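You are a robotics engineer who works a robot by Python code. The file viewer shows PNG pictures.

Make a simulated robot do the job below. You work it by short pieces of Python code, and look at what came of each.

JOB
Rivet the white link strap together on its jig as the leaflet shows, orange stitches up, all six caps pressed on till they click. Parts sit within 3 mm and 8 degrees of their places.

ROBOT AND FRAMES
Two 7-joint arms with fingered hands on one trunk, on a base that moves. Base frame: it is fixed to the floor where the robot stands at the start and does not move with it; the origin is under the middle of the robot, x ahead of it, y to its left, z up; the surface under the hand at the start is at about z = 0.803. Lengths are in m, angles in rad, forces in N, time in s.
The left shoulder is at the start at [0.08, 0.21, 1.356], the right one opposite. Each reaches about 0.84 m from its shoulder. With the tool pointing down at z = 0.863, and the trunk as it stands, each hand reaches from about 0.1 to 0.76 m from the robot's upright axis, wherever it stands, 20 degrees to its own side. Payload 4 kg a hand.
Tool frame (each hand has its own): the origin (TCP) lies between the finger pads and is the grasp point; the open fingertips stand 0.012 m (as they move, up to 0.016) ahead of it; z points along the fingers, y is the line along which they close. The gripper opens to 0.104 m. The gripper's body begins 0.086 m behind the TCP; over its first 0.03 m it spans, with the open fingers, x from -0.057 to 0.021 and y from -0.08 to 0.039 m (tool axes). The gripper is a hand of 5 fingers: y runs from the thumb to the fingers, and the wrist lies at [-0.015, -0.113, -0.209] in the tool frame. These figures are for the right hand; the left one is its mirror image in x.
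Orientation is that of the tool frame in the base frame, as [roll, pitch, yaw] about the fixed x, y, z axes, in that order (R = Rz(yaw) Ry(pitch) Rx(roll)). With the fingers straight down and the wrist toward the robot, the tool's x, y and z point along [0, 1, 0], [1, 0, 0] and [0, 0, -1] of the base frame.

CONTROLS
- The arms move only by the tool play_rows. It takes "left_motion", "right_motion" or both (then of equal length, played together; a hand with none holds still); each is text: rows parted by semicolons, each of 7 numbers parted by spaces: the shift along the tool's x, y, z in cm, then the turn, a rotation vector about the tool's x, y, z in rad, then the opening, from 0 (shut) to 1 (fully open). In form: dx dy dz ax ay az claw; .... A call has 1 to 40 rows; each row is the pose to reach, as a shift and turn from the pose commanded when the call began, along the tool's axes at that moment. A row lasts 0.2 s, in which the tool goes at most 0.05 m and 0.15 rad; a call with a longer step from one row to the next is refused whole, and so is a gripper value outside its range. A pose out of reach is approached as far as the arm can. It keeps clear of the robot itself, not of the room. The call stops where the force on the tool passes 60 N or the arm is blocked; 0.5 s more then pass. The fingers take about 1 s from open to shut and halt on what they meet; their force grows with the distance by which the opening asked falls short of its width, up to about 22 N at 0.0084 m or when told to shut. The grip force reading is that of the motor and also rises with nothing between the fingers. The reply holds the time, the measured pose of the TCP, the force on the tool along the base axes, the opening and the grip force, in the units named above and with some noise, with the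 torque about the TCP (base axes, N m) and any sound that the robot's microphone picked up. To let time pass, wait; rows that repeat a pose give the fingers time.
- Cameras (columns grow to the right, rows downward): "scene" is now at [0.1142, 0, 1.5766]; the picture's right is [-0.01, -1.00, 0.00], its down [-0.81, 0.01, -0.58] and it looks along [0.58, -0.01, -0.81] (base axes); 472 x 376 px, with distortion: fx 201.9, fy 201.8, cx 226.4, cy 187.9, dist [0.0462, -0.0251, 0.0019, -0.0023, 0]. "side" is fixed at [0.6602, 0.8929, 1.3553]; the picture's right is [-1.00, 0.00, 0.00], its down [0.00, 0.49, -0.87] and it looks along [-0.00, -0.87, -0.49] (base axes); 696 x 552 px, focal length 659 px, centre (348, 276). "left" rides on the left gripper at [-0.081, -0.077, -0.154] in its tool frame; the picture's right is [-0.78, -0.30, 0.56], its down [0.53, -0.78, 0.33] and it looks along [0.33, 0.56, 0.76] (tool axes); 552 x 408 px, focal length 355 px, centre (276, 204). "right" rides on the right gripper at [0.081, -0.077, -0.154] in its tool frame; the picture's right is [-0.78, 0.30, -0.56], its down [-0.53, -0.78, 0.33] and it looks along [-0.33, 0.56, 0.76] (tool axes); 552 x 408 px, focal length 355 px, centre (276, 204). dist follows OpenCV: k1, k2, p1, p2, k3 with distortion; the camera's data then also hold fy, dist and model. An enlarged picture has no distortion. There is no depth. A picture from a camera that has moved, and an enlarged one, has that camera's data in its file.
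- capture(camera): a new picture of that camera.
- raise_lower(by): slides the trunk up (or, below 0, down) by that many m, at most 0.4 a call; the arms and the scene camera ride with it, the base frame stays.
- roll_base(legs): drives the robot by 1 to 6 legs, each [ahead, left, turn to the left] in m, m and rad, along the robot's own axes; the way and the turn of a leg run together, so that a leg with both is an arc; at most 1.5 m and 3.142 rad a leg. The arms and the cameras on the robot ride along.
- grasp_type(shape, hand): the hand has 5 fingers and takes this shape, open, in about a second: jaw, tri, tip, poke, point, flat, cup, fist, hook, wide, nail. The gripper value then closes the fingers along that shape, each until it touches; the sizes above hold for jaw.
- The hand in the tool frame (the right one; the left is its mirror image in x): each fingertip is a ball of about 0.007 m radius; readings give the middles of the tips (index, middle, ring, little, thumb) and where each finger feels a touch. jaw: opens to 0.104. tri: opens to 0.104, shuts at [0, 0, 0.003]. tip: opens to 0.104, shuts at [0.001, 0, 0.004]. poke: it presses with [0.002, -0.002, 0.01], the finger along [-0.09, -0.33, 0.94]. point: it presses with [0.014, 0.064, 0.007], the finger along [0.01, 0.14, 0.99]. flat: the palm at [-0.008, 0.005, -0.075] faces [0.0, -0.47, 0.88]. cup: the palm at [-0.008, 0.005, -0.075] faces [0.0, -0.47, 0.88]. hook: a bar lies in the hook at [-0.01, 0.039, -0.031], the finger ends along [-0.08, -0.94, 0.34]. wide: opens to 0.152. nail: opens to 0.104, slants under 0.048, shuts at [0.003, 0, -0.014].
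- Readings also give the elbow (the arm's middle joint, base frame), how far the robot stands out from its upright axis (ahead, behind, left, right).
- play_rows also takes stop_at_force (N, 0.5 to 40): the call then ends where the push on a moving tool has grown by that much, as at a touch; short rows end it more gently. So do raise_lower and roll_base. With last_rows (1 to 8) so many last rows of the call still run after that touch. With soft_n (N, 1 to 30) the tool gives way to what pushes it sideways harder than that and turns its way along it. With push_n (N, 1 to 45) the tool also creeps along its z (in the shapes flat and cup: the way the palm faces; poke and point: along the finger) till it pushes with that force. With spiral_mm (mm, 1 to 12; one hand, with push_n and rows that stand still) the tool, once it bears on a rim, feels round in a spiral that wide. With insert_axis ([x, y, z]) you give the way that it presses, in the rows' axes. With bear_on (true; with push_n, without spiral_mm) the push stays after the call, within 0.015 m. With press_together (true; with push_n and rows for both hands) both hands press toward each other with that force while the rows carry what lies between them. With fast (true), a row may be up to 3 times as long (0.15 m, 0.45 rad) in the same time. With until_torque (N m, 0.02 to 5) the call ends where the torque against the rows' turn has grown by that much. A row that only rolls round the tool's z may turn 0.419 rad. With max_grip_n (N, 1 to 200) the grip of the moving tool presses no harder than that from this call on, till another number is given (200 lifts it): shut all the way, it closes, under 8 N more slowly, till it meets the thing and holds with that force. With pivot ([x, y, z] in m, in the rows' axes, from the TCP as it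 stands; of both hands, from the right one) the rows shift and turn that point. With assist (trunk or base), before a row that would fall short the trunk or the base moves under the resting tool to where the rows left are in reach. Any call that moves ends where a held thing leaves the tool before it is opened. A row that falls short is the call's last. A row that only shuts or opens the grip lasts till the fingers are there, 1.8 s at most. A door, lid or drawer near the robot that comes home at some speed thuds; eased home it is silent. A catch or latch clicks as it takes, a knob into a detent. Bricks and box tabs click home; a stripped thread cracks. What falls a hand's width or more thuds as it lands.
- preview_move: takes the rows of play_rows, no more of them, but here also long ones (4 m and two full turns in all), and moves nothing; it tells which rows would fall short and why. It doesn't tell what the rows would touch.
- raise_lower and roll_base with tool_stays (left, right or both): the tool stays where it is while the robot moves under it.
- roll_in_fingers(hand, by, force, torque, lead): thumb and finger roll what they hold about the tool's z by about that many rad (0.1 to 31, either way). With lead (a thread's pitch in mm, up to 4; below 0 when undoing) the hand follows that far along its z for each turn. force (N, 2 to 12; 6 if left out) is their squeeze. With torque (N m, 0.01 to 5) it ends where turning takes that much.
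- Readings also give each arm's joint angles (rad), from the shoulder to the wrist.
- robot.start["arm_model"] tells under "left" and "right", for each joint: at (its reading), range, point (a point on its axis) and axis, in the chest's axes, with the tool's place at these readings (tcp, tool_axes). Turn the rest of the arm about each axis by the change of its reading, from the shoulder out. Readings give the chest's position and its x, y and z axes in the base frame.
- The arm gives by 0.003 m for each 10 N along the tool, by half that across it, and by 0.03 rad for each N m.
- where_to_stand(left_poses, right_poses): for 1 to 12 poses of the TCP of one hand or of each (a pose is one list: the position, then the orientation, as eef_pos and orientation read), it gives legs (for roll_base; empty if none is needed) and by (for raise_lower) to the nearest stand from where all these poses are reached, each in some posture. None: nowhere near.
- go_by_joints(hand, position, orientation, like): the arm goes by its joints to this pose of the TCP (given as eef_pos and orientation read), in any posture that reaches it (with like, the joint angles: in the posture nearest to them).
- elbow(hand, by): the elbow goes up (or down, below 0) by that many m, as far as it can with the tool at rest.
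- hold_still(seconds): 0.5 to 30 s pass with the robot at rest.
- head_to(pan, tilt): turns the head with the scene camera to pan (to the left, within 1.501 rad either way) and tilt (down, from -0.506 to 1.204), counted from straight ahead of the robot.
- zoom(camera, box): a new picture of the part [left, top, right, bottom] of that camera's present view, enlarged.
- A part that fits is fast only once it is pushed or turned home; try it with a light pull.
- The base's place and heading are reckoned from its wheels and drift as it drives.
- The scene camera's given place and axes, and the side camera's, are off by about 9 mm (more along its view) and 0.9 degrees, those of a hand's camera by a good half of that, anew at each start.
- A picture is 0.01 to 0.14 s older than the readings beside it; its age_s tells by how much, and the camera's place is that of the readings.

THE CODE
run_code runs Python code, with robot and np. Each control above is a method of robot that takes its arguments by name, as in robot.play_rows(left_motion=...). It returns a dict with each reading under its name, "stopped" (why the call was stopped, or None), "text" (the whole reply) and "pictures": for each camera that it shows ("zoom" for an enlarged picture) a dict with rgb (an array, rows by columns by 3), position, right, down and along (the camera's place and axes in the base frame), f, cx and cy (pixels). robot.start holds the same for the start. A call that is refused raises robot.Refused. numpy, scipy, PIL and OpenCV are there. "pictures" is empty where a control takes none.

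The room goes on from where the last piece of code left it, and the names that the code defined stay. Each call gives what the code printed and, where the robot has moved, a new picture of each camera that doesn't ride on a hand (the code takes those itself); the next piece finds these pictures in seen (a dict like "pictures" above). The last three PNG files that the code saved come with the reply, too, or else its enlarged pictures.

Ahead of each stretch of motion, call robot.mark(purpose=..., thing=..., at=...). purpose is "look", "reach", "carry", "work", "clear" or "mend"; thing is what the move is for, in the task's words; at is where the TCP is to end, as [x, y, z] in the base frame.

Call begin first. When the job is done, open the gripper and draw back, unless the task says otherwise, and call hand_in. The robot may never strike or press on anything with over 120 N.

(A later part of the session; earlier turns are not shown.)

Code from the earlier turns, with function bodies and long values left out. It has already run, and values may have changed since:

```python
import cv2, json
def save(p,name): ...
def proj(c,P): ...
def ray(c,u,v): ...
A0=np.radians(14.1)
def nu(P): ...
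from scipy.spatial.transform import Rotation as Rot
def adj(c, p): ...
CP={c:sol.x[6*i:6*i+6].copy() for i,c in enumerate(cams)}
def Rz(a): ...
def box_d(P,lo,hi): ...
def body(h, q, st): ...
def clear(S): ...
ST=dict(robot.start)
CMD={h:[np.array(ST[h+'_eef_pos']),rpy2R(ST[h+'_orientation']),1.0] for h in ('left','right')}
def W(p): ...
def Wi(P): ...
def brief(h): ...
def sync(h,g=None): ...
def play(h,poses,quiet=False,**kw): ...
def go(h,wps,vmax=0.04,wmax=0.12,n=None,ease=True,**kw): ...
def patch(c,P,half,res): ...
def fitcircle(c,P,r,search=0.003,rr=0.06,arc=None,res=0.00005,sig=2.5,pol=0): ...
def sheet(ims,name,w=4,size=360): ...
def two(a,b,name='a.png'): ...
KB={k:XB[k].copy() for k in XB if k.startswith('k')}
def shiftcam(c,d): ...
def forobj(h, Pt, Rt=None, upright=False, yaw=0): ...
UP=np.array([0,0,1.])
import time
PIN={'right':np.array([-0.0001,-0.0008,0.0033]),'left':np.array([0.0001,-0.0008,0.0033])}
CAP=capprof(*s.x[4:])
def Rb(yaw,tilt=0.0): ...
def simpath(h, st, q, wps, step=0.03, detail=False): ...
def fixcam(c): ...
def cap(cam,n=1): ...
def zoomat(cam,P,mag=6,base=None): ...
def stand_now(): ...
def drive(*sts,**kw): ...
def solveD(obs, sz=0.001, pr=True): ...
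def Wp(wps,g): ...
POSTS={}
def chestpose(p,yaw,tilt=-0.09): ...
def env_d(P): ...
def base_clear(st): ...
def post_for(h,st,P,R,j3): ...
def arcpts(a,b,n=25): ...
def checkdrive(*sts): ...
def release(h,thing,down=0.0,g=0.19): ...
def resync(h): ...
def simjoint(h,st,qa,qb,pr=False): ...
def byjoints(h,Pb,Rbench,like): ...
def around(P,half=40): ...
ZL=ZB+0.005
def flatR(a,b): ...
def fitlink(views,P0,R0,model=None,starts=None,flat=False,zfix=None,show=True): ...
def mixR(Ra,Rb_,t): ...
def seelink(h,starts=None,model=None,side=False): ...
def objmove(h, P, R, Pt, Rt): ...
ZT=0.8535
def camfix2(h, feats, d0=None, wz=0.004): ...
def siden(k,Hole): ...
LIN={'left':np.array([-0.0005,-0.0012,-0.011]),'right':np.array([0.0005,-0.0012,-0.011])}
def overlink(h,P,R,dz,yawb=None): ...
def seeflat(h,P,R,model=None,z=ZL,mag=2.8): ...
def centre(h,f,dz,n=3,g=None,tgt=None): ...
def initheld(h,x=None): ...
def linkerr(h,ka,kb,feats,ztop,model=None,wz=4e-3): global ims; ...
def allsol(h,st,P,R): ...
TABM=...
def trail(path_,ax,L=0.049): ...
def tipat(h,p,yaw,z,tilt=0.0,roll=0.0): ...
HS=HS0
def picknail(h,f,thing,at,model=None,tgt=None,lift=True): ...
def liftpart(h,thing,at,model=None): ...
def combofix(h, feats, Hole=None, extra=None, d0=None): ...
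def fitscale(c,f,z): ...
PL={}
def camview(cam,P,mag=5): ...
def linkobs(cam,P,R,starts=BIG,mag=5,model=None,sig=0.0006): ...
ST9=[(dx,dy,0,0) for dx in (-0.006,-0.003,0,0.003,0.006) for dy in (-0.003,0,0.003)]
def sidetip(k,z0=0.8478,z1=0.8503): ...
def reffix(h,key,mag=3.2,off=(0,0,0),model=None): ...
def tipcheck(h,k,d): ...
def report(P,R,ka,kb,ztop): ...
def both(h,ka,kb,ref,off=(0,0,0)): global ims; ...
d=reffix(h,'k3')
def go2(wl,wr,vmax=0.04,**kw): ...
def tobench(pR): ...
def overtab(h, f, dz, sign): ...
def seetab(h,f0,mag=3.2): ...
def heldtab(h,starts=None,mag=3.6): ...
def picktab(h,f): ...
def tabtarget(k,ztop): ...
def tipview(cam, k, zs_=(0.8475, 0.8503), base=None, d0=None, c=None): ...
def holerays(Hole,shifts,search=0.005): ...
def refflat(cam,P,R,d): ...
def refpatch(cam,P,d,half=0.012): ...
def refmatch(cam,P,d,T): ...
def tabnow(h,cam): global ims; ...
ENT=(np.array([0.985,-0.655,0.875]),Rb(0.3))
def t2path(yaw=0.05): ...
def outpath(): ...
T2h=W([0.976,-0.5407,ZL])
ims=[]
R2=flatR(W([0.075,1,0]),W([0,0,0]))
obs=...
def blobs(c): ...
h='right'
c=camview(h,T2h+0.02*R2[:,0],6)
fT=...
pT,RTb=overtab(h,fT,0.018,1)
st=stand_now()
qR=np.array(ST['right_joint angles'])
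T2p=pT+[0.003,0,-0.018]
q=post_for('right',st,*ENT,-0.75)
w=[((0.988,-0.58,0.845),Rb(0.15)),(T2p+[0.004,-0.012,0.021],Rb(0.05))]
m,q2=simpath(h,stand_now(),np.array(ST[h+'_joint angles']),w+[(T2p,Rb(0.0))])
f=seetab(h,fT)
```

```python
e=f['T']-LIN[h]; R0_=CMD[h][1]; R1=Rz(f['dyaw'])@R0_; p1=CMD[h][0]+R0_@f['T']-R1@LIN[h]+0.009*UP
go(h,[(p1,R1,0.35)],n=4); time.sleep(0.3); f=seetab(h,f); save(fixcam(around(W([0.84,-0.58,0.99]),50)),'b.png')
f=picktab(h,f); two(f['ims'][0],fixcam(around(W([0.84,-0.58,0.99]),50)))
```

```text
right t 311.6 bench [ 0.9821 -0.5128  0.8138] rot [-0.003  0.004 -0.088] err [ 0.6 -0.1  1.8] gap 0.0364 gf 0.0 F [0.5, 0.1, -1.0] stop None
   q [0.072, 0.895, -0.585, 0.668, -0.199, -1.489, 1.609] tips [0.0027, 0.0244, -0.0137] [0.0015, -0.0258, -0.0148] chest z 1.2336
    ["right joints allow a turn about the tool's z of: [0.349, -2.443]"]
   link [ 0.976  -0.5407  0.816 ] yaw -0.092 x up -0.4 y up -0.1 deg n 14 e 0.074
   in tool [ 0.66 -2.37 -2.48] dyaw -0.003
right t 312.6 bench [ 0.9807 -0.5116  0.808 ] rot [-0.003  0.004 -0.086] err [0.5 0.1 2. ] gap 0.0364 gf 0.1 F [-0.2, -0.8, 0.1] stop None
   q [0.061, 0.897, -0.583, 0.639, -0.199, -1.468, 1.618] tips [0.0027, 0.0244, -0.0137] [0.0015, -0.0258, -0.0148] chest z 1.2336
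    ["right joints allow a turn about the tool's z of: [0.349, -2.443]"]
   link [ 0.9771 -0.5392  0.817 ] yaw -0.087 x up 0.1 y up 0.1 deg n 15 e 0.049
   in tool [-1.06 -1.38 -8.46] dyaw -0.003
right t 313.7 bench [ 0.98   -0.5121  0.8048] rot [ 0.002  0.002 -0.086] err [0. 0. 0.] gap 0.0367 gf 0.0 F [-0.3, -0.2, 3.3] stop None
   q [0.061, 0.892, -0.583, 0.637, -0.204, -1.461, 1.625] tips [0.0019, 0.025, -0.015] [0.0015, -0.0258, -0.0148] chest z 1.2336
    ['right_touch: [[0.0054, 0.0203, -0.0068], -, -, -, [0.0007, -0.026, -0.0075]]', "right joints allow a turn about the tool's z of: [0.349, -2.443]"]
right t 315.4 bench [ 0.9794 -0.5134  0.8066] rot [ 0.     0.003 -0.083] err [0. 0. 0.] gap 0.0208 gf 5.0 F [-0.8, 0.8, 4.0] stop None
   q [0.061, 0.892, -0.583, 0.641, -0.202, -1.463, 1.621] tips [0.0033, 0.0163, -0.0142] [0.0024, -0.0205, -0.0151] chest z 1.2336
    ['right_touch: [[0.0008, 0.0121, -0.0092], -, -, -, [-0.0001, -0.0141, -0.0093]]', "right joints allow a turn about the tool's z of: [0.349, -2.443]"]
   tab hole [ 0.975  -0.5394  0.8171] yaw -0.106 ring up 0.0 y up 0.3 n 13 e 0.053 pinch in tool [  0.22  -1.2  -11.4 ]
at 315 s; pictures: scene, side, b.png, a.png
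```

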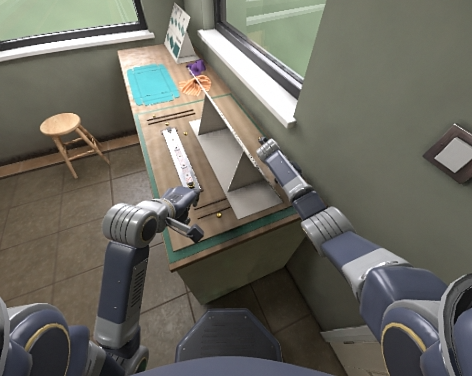

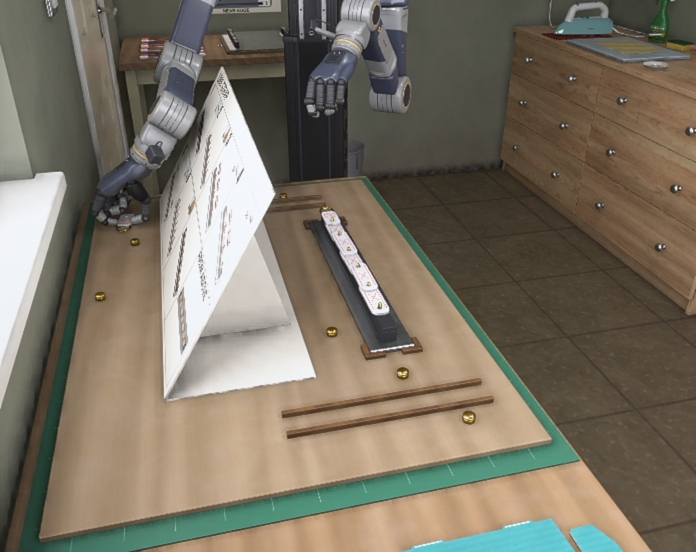

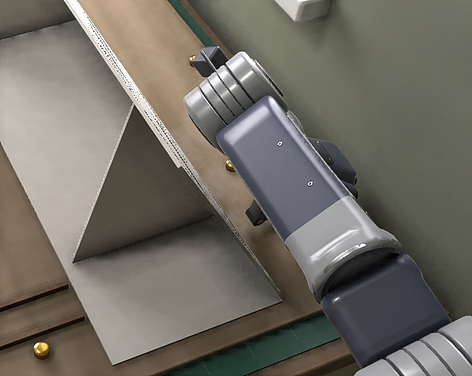

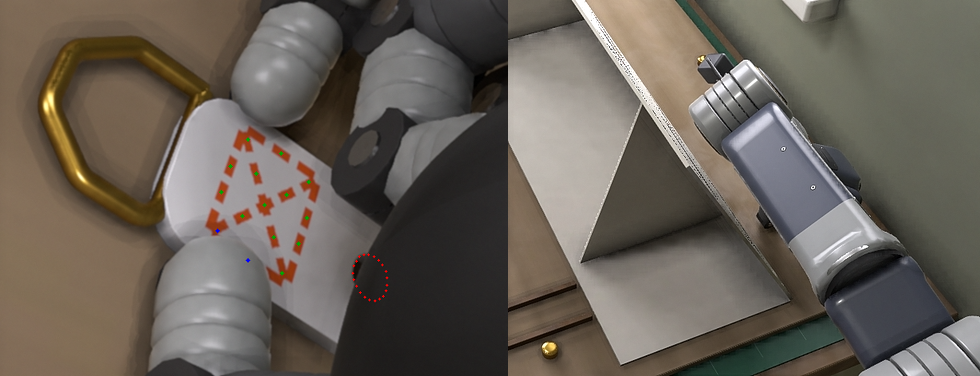

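```python
robot.mark(purpose='carry',thing='D-ring tab',at=list(KB['k1']+Rz(A0)@[0,0.027,0.0])); p0,R0_,_=CMD[h]
play(h,[(p0+UP*z,R0_,0) for z in (0.004,0.012,0.02,0.028)]); time.sleep(0.3)
f=heldtab(h); resync(h); resync('left'); save(dict(rgb=f['ims'][0]),'a.png')
pk,Rk=tobench(chestpose((0.44,-0.02,0.89),0.1,0)); pl,Rl=tobench(chestpose((0.34,0.36,0.95),-0.1,-0.1)); print(pk,pl)
wr=[((0.985,-0.60,0.85),Rb(0.2)),((0.93,-0.695,0.865),Rb(0.7)),((0.80,-0.70,0.875),Rb(1.15)),(pk,Rk)]
wl=[(pl,Rl)]
m,qr=simpath(h,stand_now(),np.array(ST[h+'_joint angles']),wr,detail=True); print(m)
m,ql=simpath('left',stand_now(),np.array(ST['left_joint angles']),wl); print(m,np.round(ql,2))
tz=stand_now()[3]; route=[(0.22,-0.905,0.9,tz),(0.135,-0.62,0.3,tz),(0.15,-0.17,0.05,tz)]
a=stand_now(); mm={}
for b in route:
    pts_=arcpts(a,b)
    for s in pts_:
        mm['base']=min(mm.get('base',9),base_clear(s))
        for hh,qq in (('right',qr),('left',ql)):
            pw,_,S,_=body(hh,qq,s); c=clear(S); c['table']=float((box_d(S[:,:3],[0.455,-0.679,0],[1.07,2,0.855])-S[:,3]).min())
            for k in c: mm[hh[0]+k]=min(mm.get(hh[0]+k,9),c[k])
    print([np.round(body('right',qr,s)[0][:2],2).tolist() for s in pts_[::max(1,len(pts_)//4)]]); a=b
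print({k:round(v,3) for k,v in mm.items()})
print(simpath(h,route[-1],qr,[((0.61,-0.1,0.885),Rb(0)),((0.607,-0.034,0.84),Rb(0))],detail=True)[0])
```

```text
right t 316.6 bench [ 0.9804 -0.5143  0.8314] rot [-0.001  0.004 -0.086] err [ 1.1 -0.7 -3.2] gap 0.02 gf 4.7 F [0.9, -0.9, 0.0] stop None
   q [0.082, 0.895, -0.576, 0.73, -0.204, -1.541, 1.581] tips [0.0019, 0.017, -0.0131] [0.0016, -0.0199, -0.0137] chest z 1.2336
    ['right_touch: [[-0.0004, 0.0117, -0.0075], -, -, -, [0.0, -0.0144, -0.0072]]', "right joints allow a turn about the tool's z of: [0.349, -2.618]"]
   tab hole [ 0.9759 -0.5403  0.8431] yaw -0.104 ring up -3.7 y up 0.8 n 13 e 0.068 pinch in tool [  0.3   -1.3  -10.18]
[ 0.693543   -0.61323461  0.89      ] [ 0.30375325 -0.56359644  0.95      ]
    [ 0.98  -0.516  0.834] q [ 0.08  0.89 -0.58  0.73 -0.2  -1.54  1.58] elbow [ 0.85 -0.82  1.03] {'leaf': 0.022, 'sill': 0.114, 'wall': 0.054, 'guss': 0.035}
    [ 0.985 -0.6    0.85 ] q [ 0.42  0.56 -0.68  1.36 -0.26 -1.57  1.18] elbow [ 0.85 -0.92  0.97] {'leaf': 0.042, 'sill': 0.193, 'wall': 0.045, 'guss': 0.095}
    [ 0.93  -0.695  0.865] q [ 0.8   0.08 -0.76  1.93 -0.22 -1.41  0.43] elbow [ 0.75 -1.02  0.93] {'leaf': 0.046, 'sill': 0.297, 'wall': 0.088, 'guss': 0.167}
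    [ 0.8   -0.7    0.875] q [ 0.7  -0.18 -0.85  2.12 -0.22 -1.36  0.1 ] elbow [ 0.68 -1.06  0.94] {'leaf': 0.05, 'sill': 0.354, 'wall': 0.218, 'guss': 0.166}
    [ 0.694 -0.613  0.89 ] q [ 0.34  0.41 -1.14  1.86 -0.06 -1.55  0.74] elbow [ 0.82 -0.95  0.96] {'leaf': 0.053, 'sill': 0.357, 'wall': 0.19, 'guss': 0.089}
{'leaf': 0.022, 'sill': 0.114, 'wall': 0.044, 'guss': 0.035, 'jm': 0.418, 'err': 0.0, 'table': 0.148}
{'leaf': 0.165, 'sill': 0.484, 'wall': 0.477, 'guss': 0.19, 'jm': 0.187, 'err': 0.0, 'table': 0.154} [ 0.75  0.09  0.21  2.2   0.64 -1.82 -0.75]
[[0.69, -0.61], [0.65, -0.61], [0.6, -0.6], [0.55, -0.59], [0.51, -0.57]]
[[0.51, -0.57], [0.52, -0.55], [0.53, -0.54], [0.54, -0.52], [0.56, -0.51]]
[[0.56, -0.51], [0.56, -0.42], [0.57, -0.34], [0.58, -0.25], [0.59, -0.17]]
{'base': 0.042, 'rleaf': 0.053, 'rsill': 0.357, 'rwall': 0.19, 'rguss': 0.089, 'rtable': 0.024, 'lleaf': 0.299, 'lsill': 0.525, 'lwall': 0.567, 'lguss': 0.341, 'ltable': 0.082}
    [ 0.59  -0.168  0.89 ] q [ 0.34  0.41 -1.14  1.86 -0.06 -1.55  0.74] elbow [ 0.34 -0.43  0.96] {'leaf': 0.155, 'sill': 0.399, 'wall': 0.441, 'guss': 0.13}
    [ 0.61  -0.1    0.885] q [-0.03  0.61 -1.03  1.6  -0.05 -1.62  1.1 ] elbow [ 0.41 -0.38  0.98] {'leaf': 0.146, 'sill': 0.383, 'wall': 0.424, 'guss': 0.096}
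    [ 0.607 -0.034  0.84 ] q [-0.27  0.69 -1.01  1.31 -0.04 -1.5   1.27] elbow [ 0.42 -0.34  1.  ] {'leaf': 0.171, 'sill': 0.391, 'wall': 0.427, 'guss': 0.097}
{'leaf': 0.145, 'sill': 0.383, 'wall': 0.424, 'guss': 0.096, 'jm': 0.384, 'err': 0.0, 'table': 0.08}
at 317 s; pictures: scene, side, a.png
```

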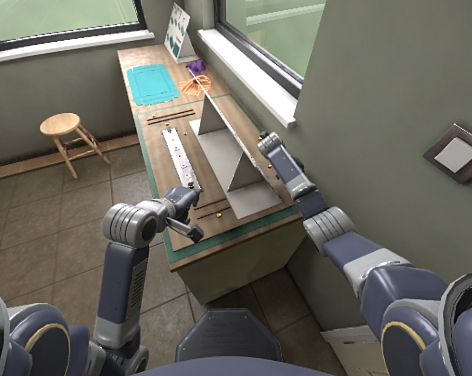

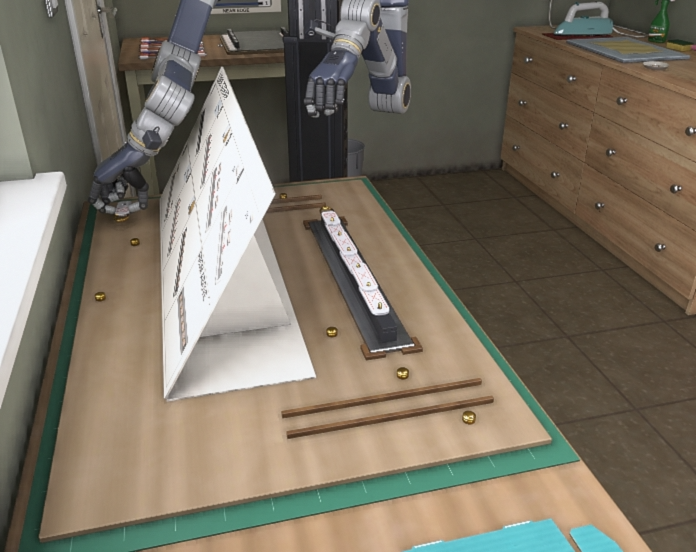

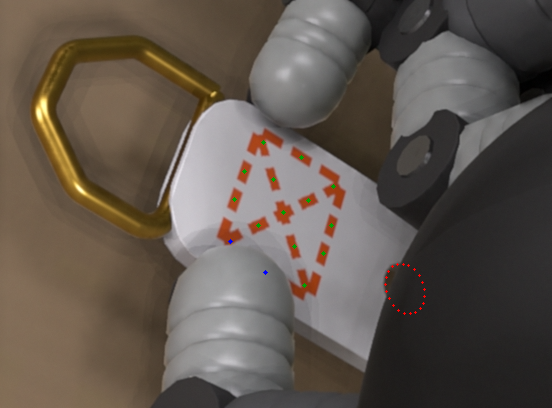

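```python
wr[1]=((0.93,-0.685,0.865),Rb(0.65)); wr[2]=((0.80,-0.69,0.875),Rb(1.1))
go2(Wp(wl,0.33),Wp(wr,0),vmax=0.034); time.sleep(0.3)
f=heldtab(h); save(dict(rgb=f['ims'][0]),'a.png'); m=checkdrive(*route)
```

```text
left t 321.4 bench [ 0.3028 -0.5633  0.9511] rot [ 0.058 -0.093  1.081] err [-1.   0.1  1.1] gap 0.0339 gf 0.0 F [-0.9, -0.2, -0.6] stop None
   q [0.738, 0.087, 0.236, 2.206, 0.649, -1.819, -0.761] tips [-0.0019, 0.0239, -0.0143] [-0.0014, -0.0249, -0.0149] chest z 1.2343
    ['right_touch: [[-0.0018, 0.0115, -0.008], -, -, -, [-0.0005, -0.0131, -0.0066]]', "left joints allow a turn about the tool's z of: [0.349, -1.571]", "right joints allow a turn about the tool's z of: [0.873, -4.014]"]
right t 321.4 bench [ 0.6922 -0.6119  0.8896] rot [-0.005 -0.     1.281] err [-1.7  1.  -0.4] gap 0.0202 gf 4.7 F [-1.1, -0.5, -0.5] stop None
   q [0.271, 0.37, -1.045, 1.861, -0.099, -1.555, 0.709] tips [0.003, 0.0168, -0.013] [0.0031, -0.0188, -0.0136] chest z 1.2343
    ['right_touch: [[-0.0018, 0.0115, -0.008], -, -, -, [-0.0005, -0.0131, -0.0066]]', "left joints allow a turn about the tool's z of: [0.349, -1.571]", "right joints allow a turn about the tool's z of: [0.873, -4.014]"]
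   tab hole [ 0.716  -0.62    0.9033] yaw 1.260 ring up -6.9 y up 0.8 n 13 e 0.070 pinch in tool [ 0.5  -1.33 -9.97]
{'base': 0.043, 'lleaf': 0.299, 'lsill': 0.526, 'lwall': 0.568, 'lguss': 0.342, 'ltable': 0.118, 'rleaf': 0.054, 'rsill': 0.359, 'rwall': 0.205, 'rguss': 0.089, 'rtable': 0.061}
at 321 s; pictures: scene, side, a.png
```

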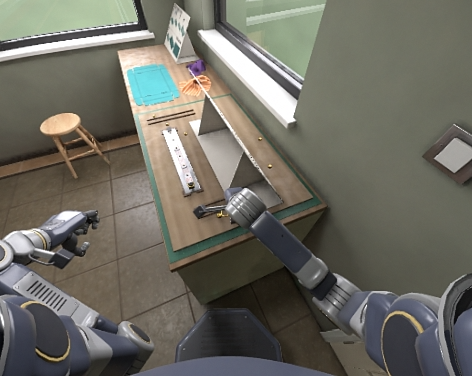

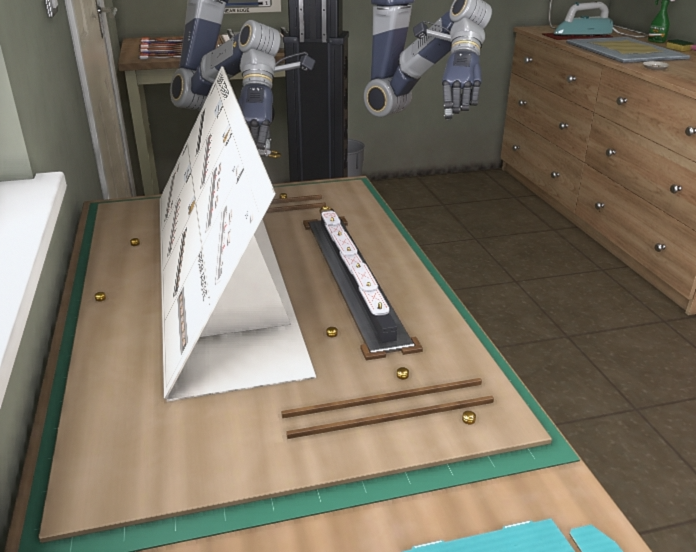

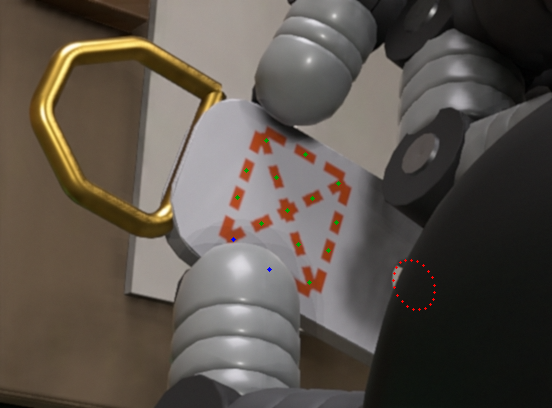

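```python
r=drive(*route); time.sleep(0.3); brief(h); f=heldtab(h); two(cap(h),f['ims'][0])
ims=[]
for P_ in (np.r_[POSTS['k6'][:2],0.85],W([0.61,0.055,0.82])):
    c=adj(fixcam(around(P_,26)),CP['scene']); im=c['rgb'].copy(); q=proj(c,P_); cv2.drawMarker(im,(int(q[0]),int(q[1])),(0,255,0),cv2.MARKER_CROSS,15,1); ims.append(im)
sheet(ims,'b.png',size=472)
```

```text
legs [[-0.0513, 0.3051, -0.2869], [0.0921, 0.2875, -0.6], [0.0934, 0.4417, -0.25]] stopped None stand [ 0.143 -0.157  0.068 -0.122] t 328.0
right t 328.0 bench [ 0.584  -0.1457  0.8907] rot [-0.005  0.003  0.159] err [0. 0. 0.] gap 0.0197 gf 5.1 F [0.2, 1.1, -0.7] stop None
   q [0.271, 0.37, -1.045, 1.861, -0.099, -1.555, 0.709] tips [0.003, 0.0168, -0.013] [0.0018, -0.0193, -0.0144] chest z 1.2342
    ['right_touch: [[-0.001, 0.0129, -0.008], -, -, -, [-0.0013, -0.0126, -0.0074]]']
   tab hole [ 0.5884 -0.1716  0.9025] yaw 0.181 ring up -7.3 y up 1.6 n 13 e 0.067 pinch in tool [ 0.22 -0.88 -9.96]
at 328 s; pictures: scene, side, a.png, b.png
```

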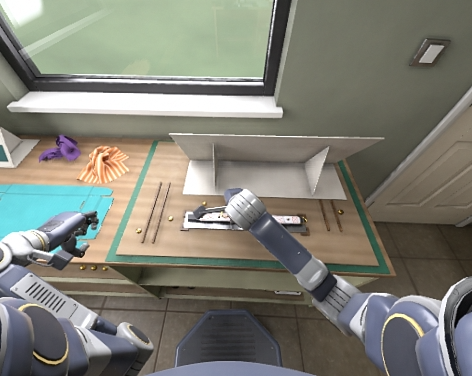

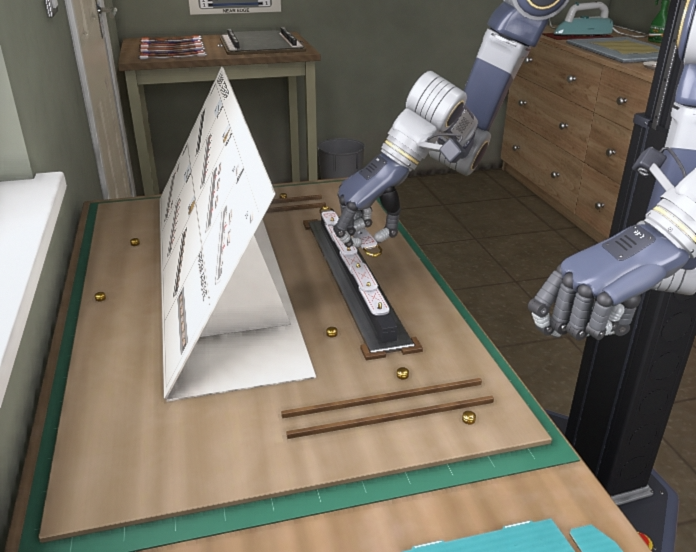

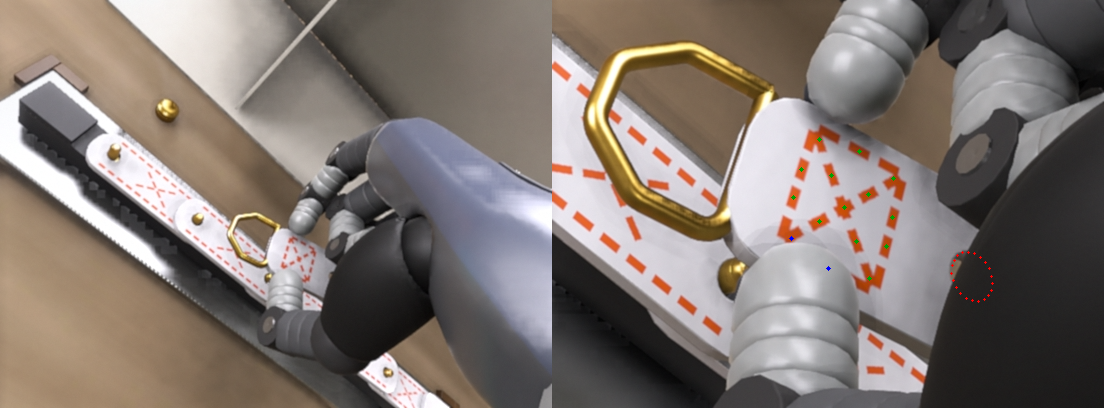

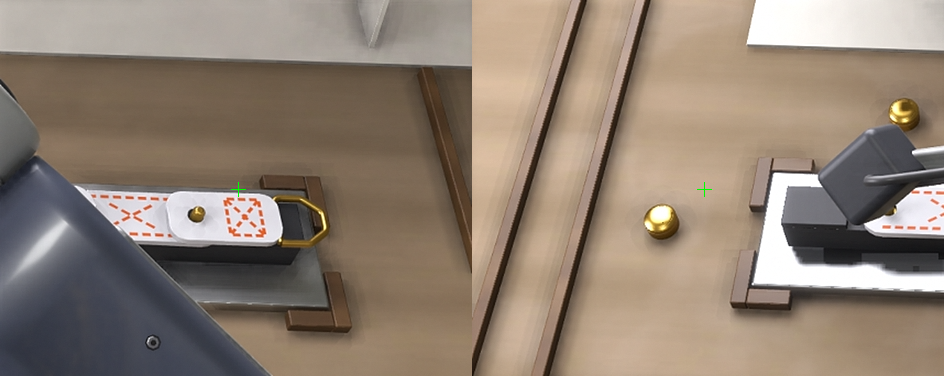

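```python
obs=[]
for P_,px,s in ((np.r_[POSTS['k6'][:2],0.85],(196,215),0.001),(W([0.61,0.055,0.82]),(188,219),0.003)):
    obs.append(('scene',adj(fixcam(around(P_,26)),CP['scene']),np.array(px,float),P_,s))
c=adj(cap(h),CP[h])
for k,px in (('k1',(116,150)),('k2',(198.5,218)),('k4',(388,371))): obs.append((h,c,np.array(px,float),np.r_[POSTS[k][:2],ZT-0.001],0.001))
solveD(obs); sync('left'); sync('right')
ims=[]; PL['k2']=(np.r_[PL['k2'][0][:2],0.8497],PL['k2'][1]); PL['k6']=(np.r_[POSTS['k6'][:2],0.8497],flatR(W([0,-1,0]),W([0,0,0])))
obs=linkobs(h,*PL['k1'],starts=ST9,mag=4,sig=0.0004)+linkobs('scene',*PL['k6'],model=TABM,starts=ST9,sig=0.001)
solveD(obs); sync('left'); sync('right'); d=reffix(h,'k1'); tipcheck(h,'k1',d); sheet(ims,'a.png')
```

```text
drift step [28.8 -8.7] 0.0027 own [-10.3   2.7  14.4   3.4 -11.8   2.9   1.9   2.5  -1.2  -7.4   6.    1.5] res [  2.1   2.5  -1.1  -0.4   2.4   3.8   7.9   8.6 -18.9  -9.8] stand [ 0.1683 -0.1724  0.0707 -0.1221]
right none
scene none
Traceback (most recent call last):
  File "code187", line 9, in <module>
    solveD(obs); sync('left'); sync('right'); d=reffix(h,'k1'); tipcheck(h,'k1',d); sheet(ims,'a.png')
    ~~~~~~^^^^^
  File "code47", line 11, in solveD
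    cen=obs[0][1]['position']*[1,1,0]; cn=sorted({o[0] for o in obs})
        ~~~^^^
IndexError: list index out of range
at 328 s; pictures: 1710_zoom.png, 1713_zoom.png, 1715_zoom.png
```

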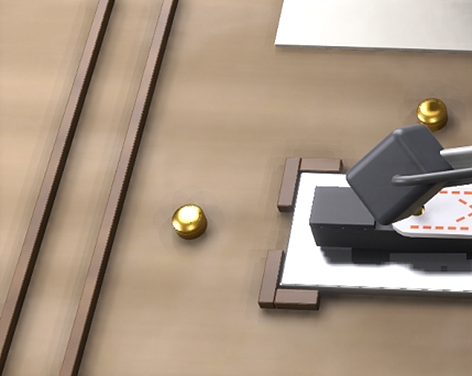

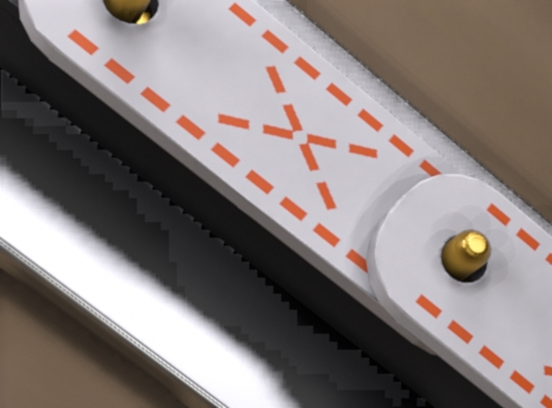

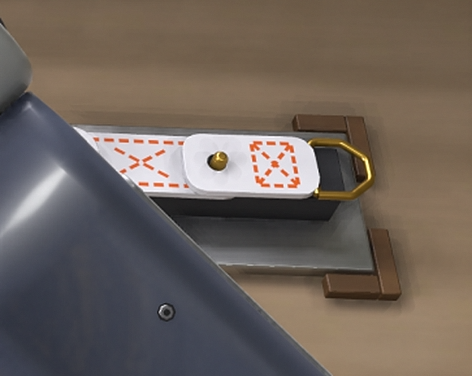

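```python
obs=[]; c=adj(cap(h),CP[h])
for k,px in (('k1',(116,150)),('k2',(198.5,218)),('k5',(388,371))): obs.append((h,c,np.array(px,float),np.r_[POSTS[k][:2],ZT-0.001],0.001))
P_=np.r_[POSTS['k6'][:2],0.85]; obs.append(('scene',camview('scene',P_),np.array([217,161.]),P_,0.001))
solveD(obs); sync('left'); sync('right')
ims=[]
obs=linkobs(h,*PL['k1'],starts=ST9,mag=4,sig=0.0004)+linkobs('scene',*PL['k6'],model=TABM,starts=ST9,sig=0.001)
solveD(obs); sync('left'); sync('right'); d=reffix(h,'k1'); tipcheck(h,'k1',d); sheet(ims,'a.png')
```

```text
drift step [-9.7 -5.3] -0.0193 own [ 0.8 -0.6 -2.2 -0.4  1.4 -0.2  0.4 -0.7 -0.   2.   1.  -0.8] res [-1.3 -1.2  0.  -0.7  2.   1.2  0.3 -0.7] stand [ 0.1561 -0.1684  0.0514 -0.1221]
right [-0.1 -0.9  0. ] n 21 e 0.14
scene [-4.4  2.6  0. ] n 15 e 0.08
drift step [ 0.5 -1.2] 0.0139 own [-0.4 -0.4 -0.2  0.3 -0.4  0.1  0.6 -0.1 -0.2  0.2  1.8 -0.4] res [-0.2 -0.1  0.6 -0.1] stand [ 0.1574 -0.1745  0.0652 -0.1221]
   link [ 0.6077 -0.0925  0.8432] yaw 0.014 x up -0.0 y up -0.2 deg n 21 e 0.071
   ref shift [-1.    0.7   1.86] turn [-0.02 -0.24  0.45]
   tip k1 [0.11 0.05]
at 328 s; pictures: a.png
```

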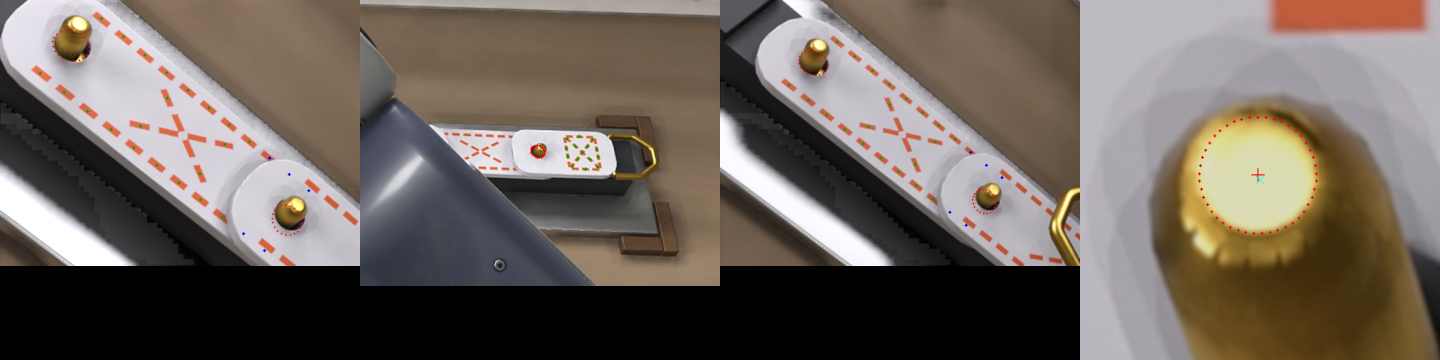

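```python
ims=[]; SH={'side':tipview('side','k1')}
f=heldtab(h); resync(h)
Pt,Rt=tabtarget('k1',ZT+0.005+0.011); pt,Rtt=forobj(h,Pt+Rz(A0)@[0.010,0,0]-d*[1,1,0],Rt); Rend=Rz(-A0)@Rtt
w=[(Wi(pt)+[-0.004,-0.035,0.016],Rend),(Wi(pt),Rend)]
m=simpath(h,stand_now(),np.array(ST[h+'_joint angles']),w)[0]; print(m); assert m['leaf']>0.015 and m['err']<0.002
go(h,Wp(w,0),vmax=0.03); time.sleep(0.35)
f=heldtab(h); two(cap(h),camview('scene',Pt)); save(zoomat('side',Pt,7),'b.png')
```

```text
side k1 lateral -0.22 up 0.45 width 5.45
   tab hole [ 0.6031 -0.1906  0.9026] yaw 0.179 ring up -7.1 y up 1.6 n 13 e 0.067 pinch in tool [  0.31  -0.95 -10.1 ]
{'leaf': 0.146, 'sill': 0.377, 'wall': 0.416, 'guss': 0.089, 'jm': 0.452, 'err': 0.0, 'table': 0.075}
right t 329.6 bench [ 0.6204 -0.0352  0.8607] rot [ 0.114 -0.024 -0.016] err [ 1.6 -1.   1.2] gap 0.0197 gf 5.3 F [-0.4, -0.2, 0.1] stop None
   q [-0.218, 0.618, -0.944, 1.419, -0.103, -1.464, 1.267] tips [0.003, 0.0168, -0.013] [0.0018, -0.0193, -0.0144] chest z 1.2347
    ['right_touch: [[-0.0025, 0.0128, -0.0076], -, -, -, [-0.0023, -0.0131, -0.0075]]', "right joints allow a turn about the tool's z of: [1.92, -3.142]"]
   tab hole [ 0.6194 -0.063   0.8696] yaw 0.001 ring up -0.7 y up 0.1 n 13 e 0.067 pinch in tool [  0.25  -0.92 -10.02]
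at 330 s; pictures: scene, side, a.png, b.png
```

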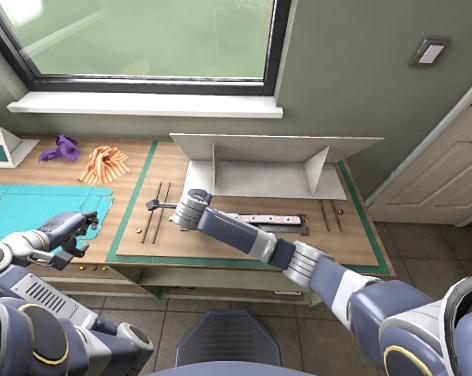

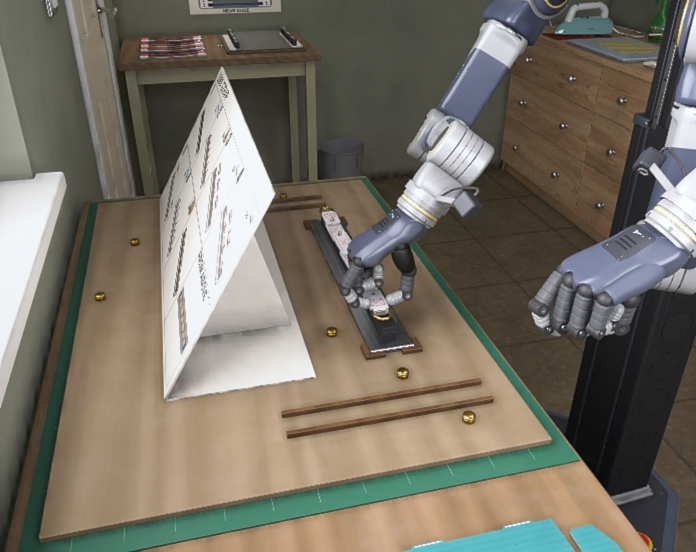

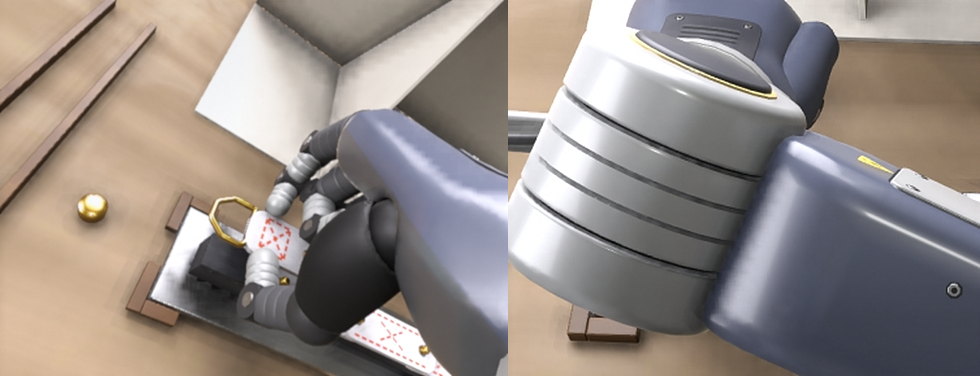

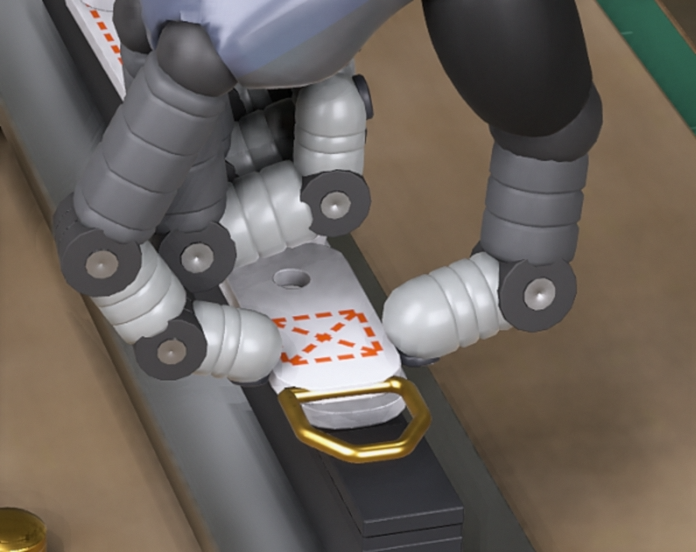

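```python
def perp(v): v=v/np.linalg.norm(v); return np.eye(3)-np.outer(v,v)
def holefix(h,f,P1,d1):
    # d1: shift of the hand camera known only across its ray to P1; the side camera's ray to the held hole gives the rest
    M1=perp(P1-cap(h)['position']); c=shiftcam(adj(zoomat('side',f['P'],8),CP['side']),SH['side']); g=fitcircle(c,f['P']+d1,0.00365,search=0.005,rr=0.02,pol=1); ims.append(g['im']); M2=perp(ray(c,*g['px']))
    d=np.linalg.solve(M1+M2,M1@d1+M2@(c['position']-f['P'])); print('   shift',np.round(Rz(-A0)@d*1000,2),'res',np.round([np.linalg.norm(M1@(d-d1))*1000,np.linalg.norm(M2@(f['P']+d-c['position']))*1000],2)); return d
ims=[]; Pk=np.r_[POSTS['k1'][:2],ZT]; c=adj(zoomat(h,Pk,8),CP[h]); ft=fitcircle(c,Pk,0.0015,search=0.004,rr=0.1,res=0.000025); ims.append(ft['im']); d1=Pk-ft['P']; print(np.round(Rz(-A0)@d1*1000,2)); d1b=tipview(h,'k1')
d=holefix(h,f,Pk,d1)
PREF=W([0.583,0.015,0.82]); 
def refpatch(cam,P,d,half=0.012):
    c=shiftcam(adj(zoomat(cam,P-d,4),CP[cam]),d); im=patch(c,P,half,0.00005)[0]; ims.append(im); return cv2.GaussianBlur(np.log(im.astype(np.float32).mean(2)+10),(0,0),3)
TREF=refpatch(h,PREF,d); sheet(ims,'a.png')
```

```text
[-0.93  1.51  0.  ]
    right k1 lateral -0.11 up 2.34 width 4.98
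   shift [-1.05  1.66  0.15] res [0.08 0.08]
at 330 s; pictures: a.png
```

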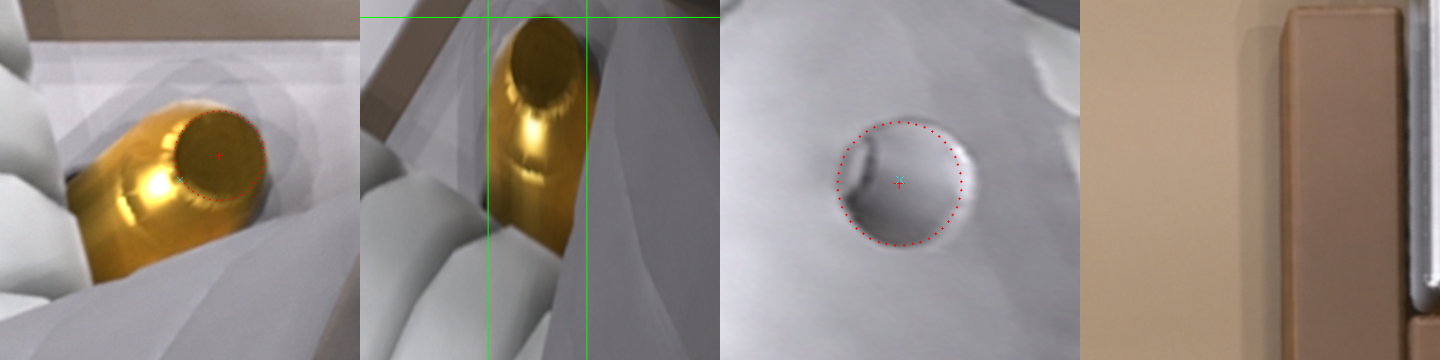

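```python
Pt,Rt=tabtarget('k1',ZT+0.005+0.002)
p1,R1=objmove(h,f['P']+d,f['R'],Pt,Rt); go(h,[(CMD[h][0]+(p1-CMD[h][0])*[0.8,0.8,0.45],mixR(CMD[h][1],R1,0.8),0),(p1,R1,0)],n=5); time.sleep(0.35)
ims=[]; f=heldtab(h); d1=refmatch(h,PREF,d,TREF); d=holefix(h,f,PREF,d1); X=f['P']+d
print('   hole - target',np.round(Rz(-A0)@(X-Pt)*1000,2),'turn',np.round(np.degrees(Rot.from_matrix(Rz(-A0)@f['R']@Rt.T@Rz(A0)).as_rotvec()),2)); ims+=[zoomat('side',Pt,9)['rgb']]; sheet(ims,'a.png',size=450)
```

```text
right t 330.9 bench [ 0.6076 -0.0341  0.8509] rot [ 0.131 -0.021 -0.018] err [ 0.1 -0.7  0.4] gap 0.0199 gf 4.7 F [-0.6, 0.3, -0.4] stop None
   q [-0.213, 0.572, -0.956, 1.44, -0.131, -1.447, 1.288] tips [0.003, 0.0168, -0.013] [0.0029, -0.0195, -0.015] chest z 1.2347
    ['right_touch: [[-0.0011, 0.0133, -0.008], -, -, -, [-0.0007, -0.0131, -0.0066]]', "right joints allow a turn about the tool's z of: [2.094, -3.316]"]
   tab hole [ 0.6065 -0.0622  0.8609] yaw -0.042 ring up 0.2 y up 0.6 n 13 e 0.072 pinch in tool [  0.82  -0.75 -10.05]
   ref moved [-0.    0.25] 0.99
   shift [-0.96  1.41 -0.48] res [0.1 0.1]
   hole - target [-1.33  0.28 -0.05] turn [ 0.23  0.6  -2.38]
at 331 s; pictures: scene, side, a.png
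```

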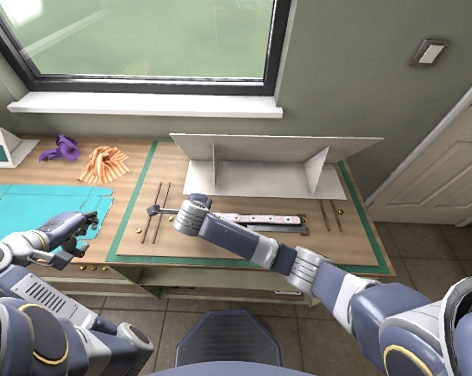

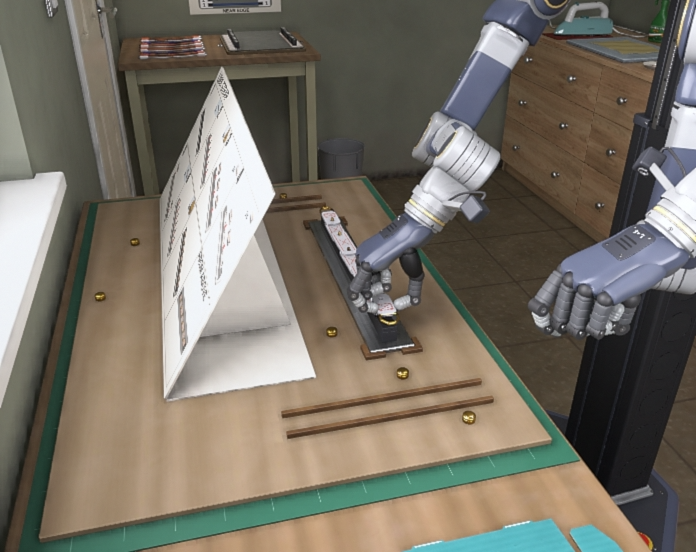

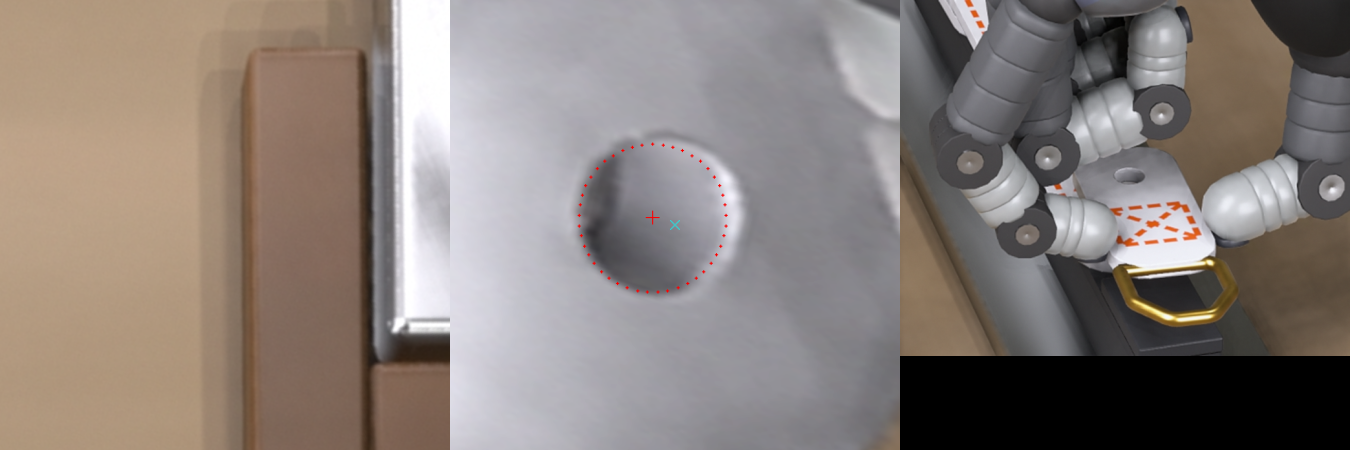

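```python
p1,R1=objmove(h,X+Rz(A0)@[0.0002,0,0],f['R'],np.r_[Pt[:2],X[2]],Rt)
r=play(h,[(p1-z*UP,R1,0) for z in (0.0003,0.0018,0.0045,0.0075,0.0105)],stop_at_force=2.5); time.sleep(0.3)
f=heldtab(h); two(f['ims'][0],zoomat('side',Pt,9))
```

```text
right t 332.2 bench [ 0.6088 -0.0348  0.8406] rot [ 0.129 -0.031  0.026] err [ 1.3 -0.9  0.7] gap 0.0199 gf 4.8 F [-0.6, -0.1, -0.4] stop None
   q [-0.192, 0.55, -0.972, 1.431, -0.143, -1.389, 1.258] tips [0.003, 0.0168, -0.013] [0.0029, -0.0195, -0.015] chest z 1.2347
    ['right_touch: [[-0.0007, 0.0132, -0.0078], -, -, -, [-0.0016, -0.0125, -0.007]]', "right joints allow a turn about the tool's z of: [2.094, -3.142]"]
   tab hole [ 0.6078 -0.0621  0.8507] yaw 0.002 ring up 0.0 y up -0.1 n 13 e 0.070 pinch in tool [  0.93  -0.85 -10.2 ]
at 332 s; pictures: scene, side, a.png
```

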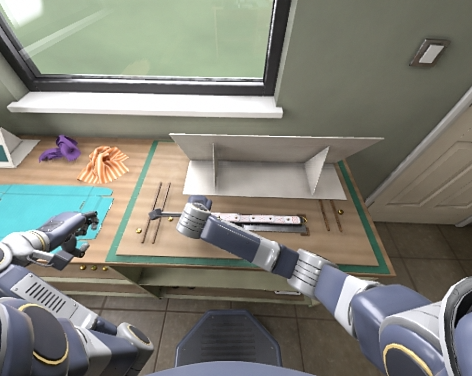

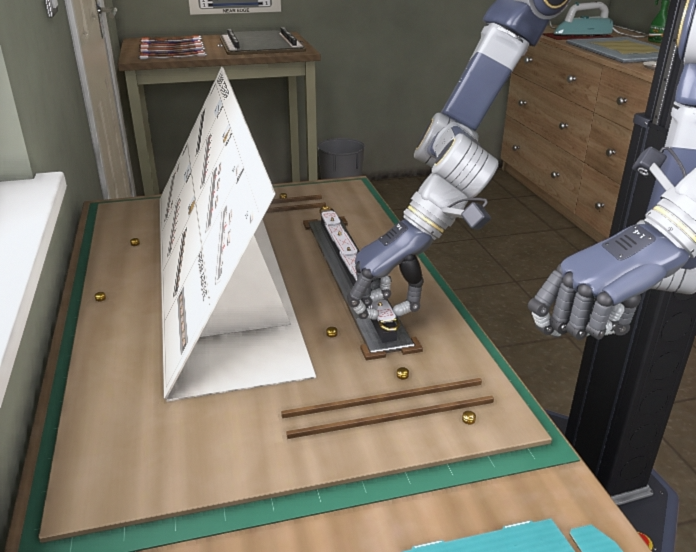

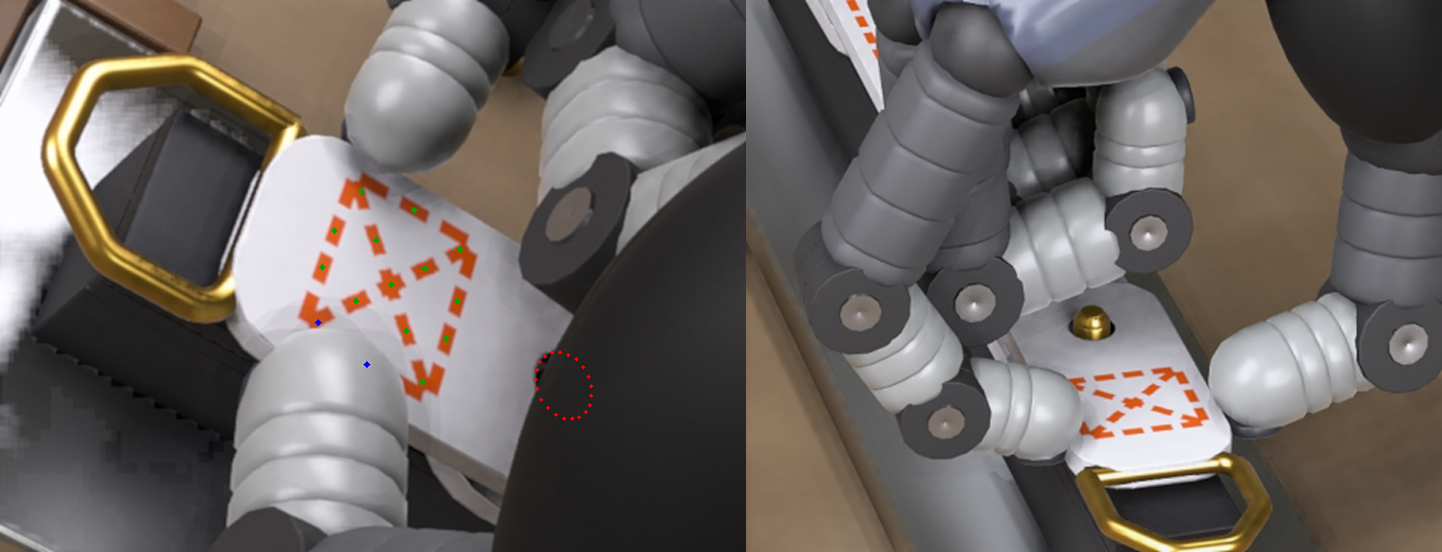

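```python
release(h,'D-ring tab',down=0.0006,g=0.33); time.sleep(0.2)
print(CAP,PIN); save(zoomat('side',Pt,9),'a.png')
```

```text
[[(0, np.float64(7.486455442871846)), (0.2, np.float64(7.686455442871846)), (np.float64(8.066529730033025), np.float64(7.686455442871846)), (np.float64(9.066529730033025), np.float64(6.8864554428718465)), (np.float64(9.854938378514861), np.float64(4.765602374580545)), (np.float64(10.356652973003303), np.float64(2.152207524004117)), (np.float64(10.5), 0.1)]] {'right': array([-0.0001,  0.0002,  0.0033]), 'left': array([-0.0005,  0.0007,  0.0033])}
at 334 s; pictures: scene, side, a.png
```

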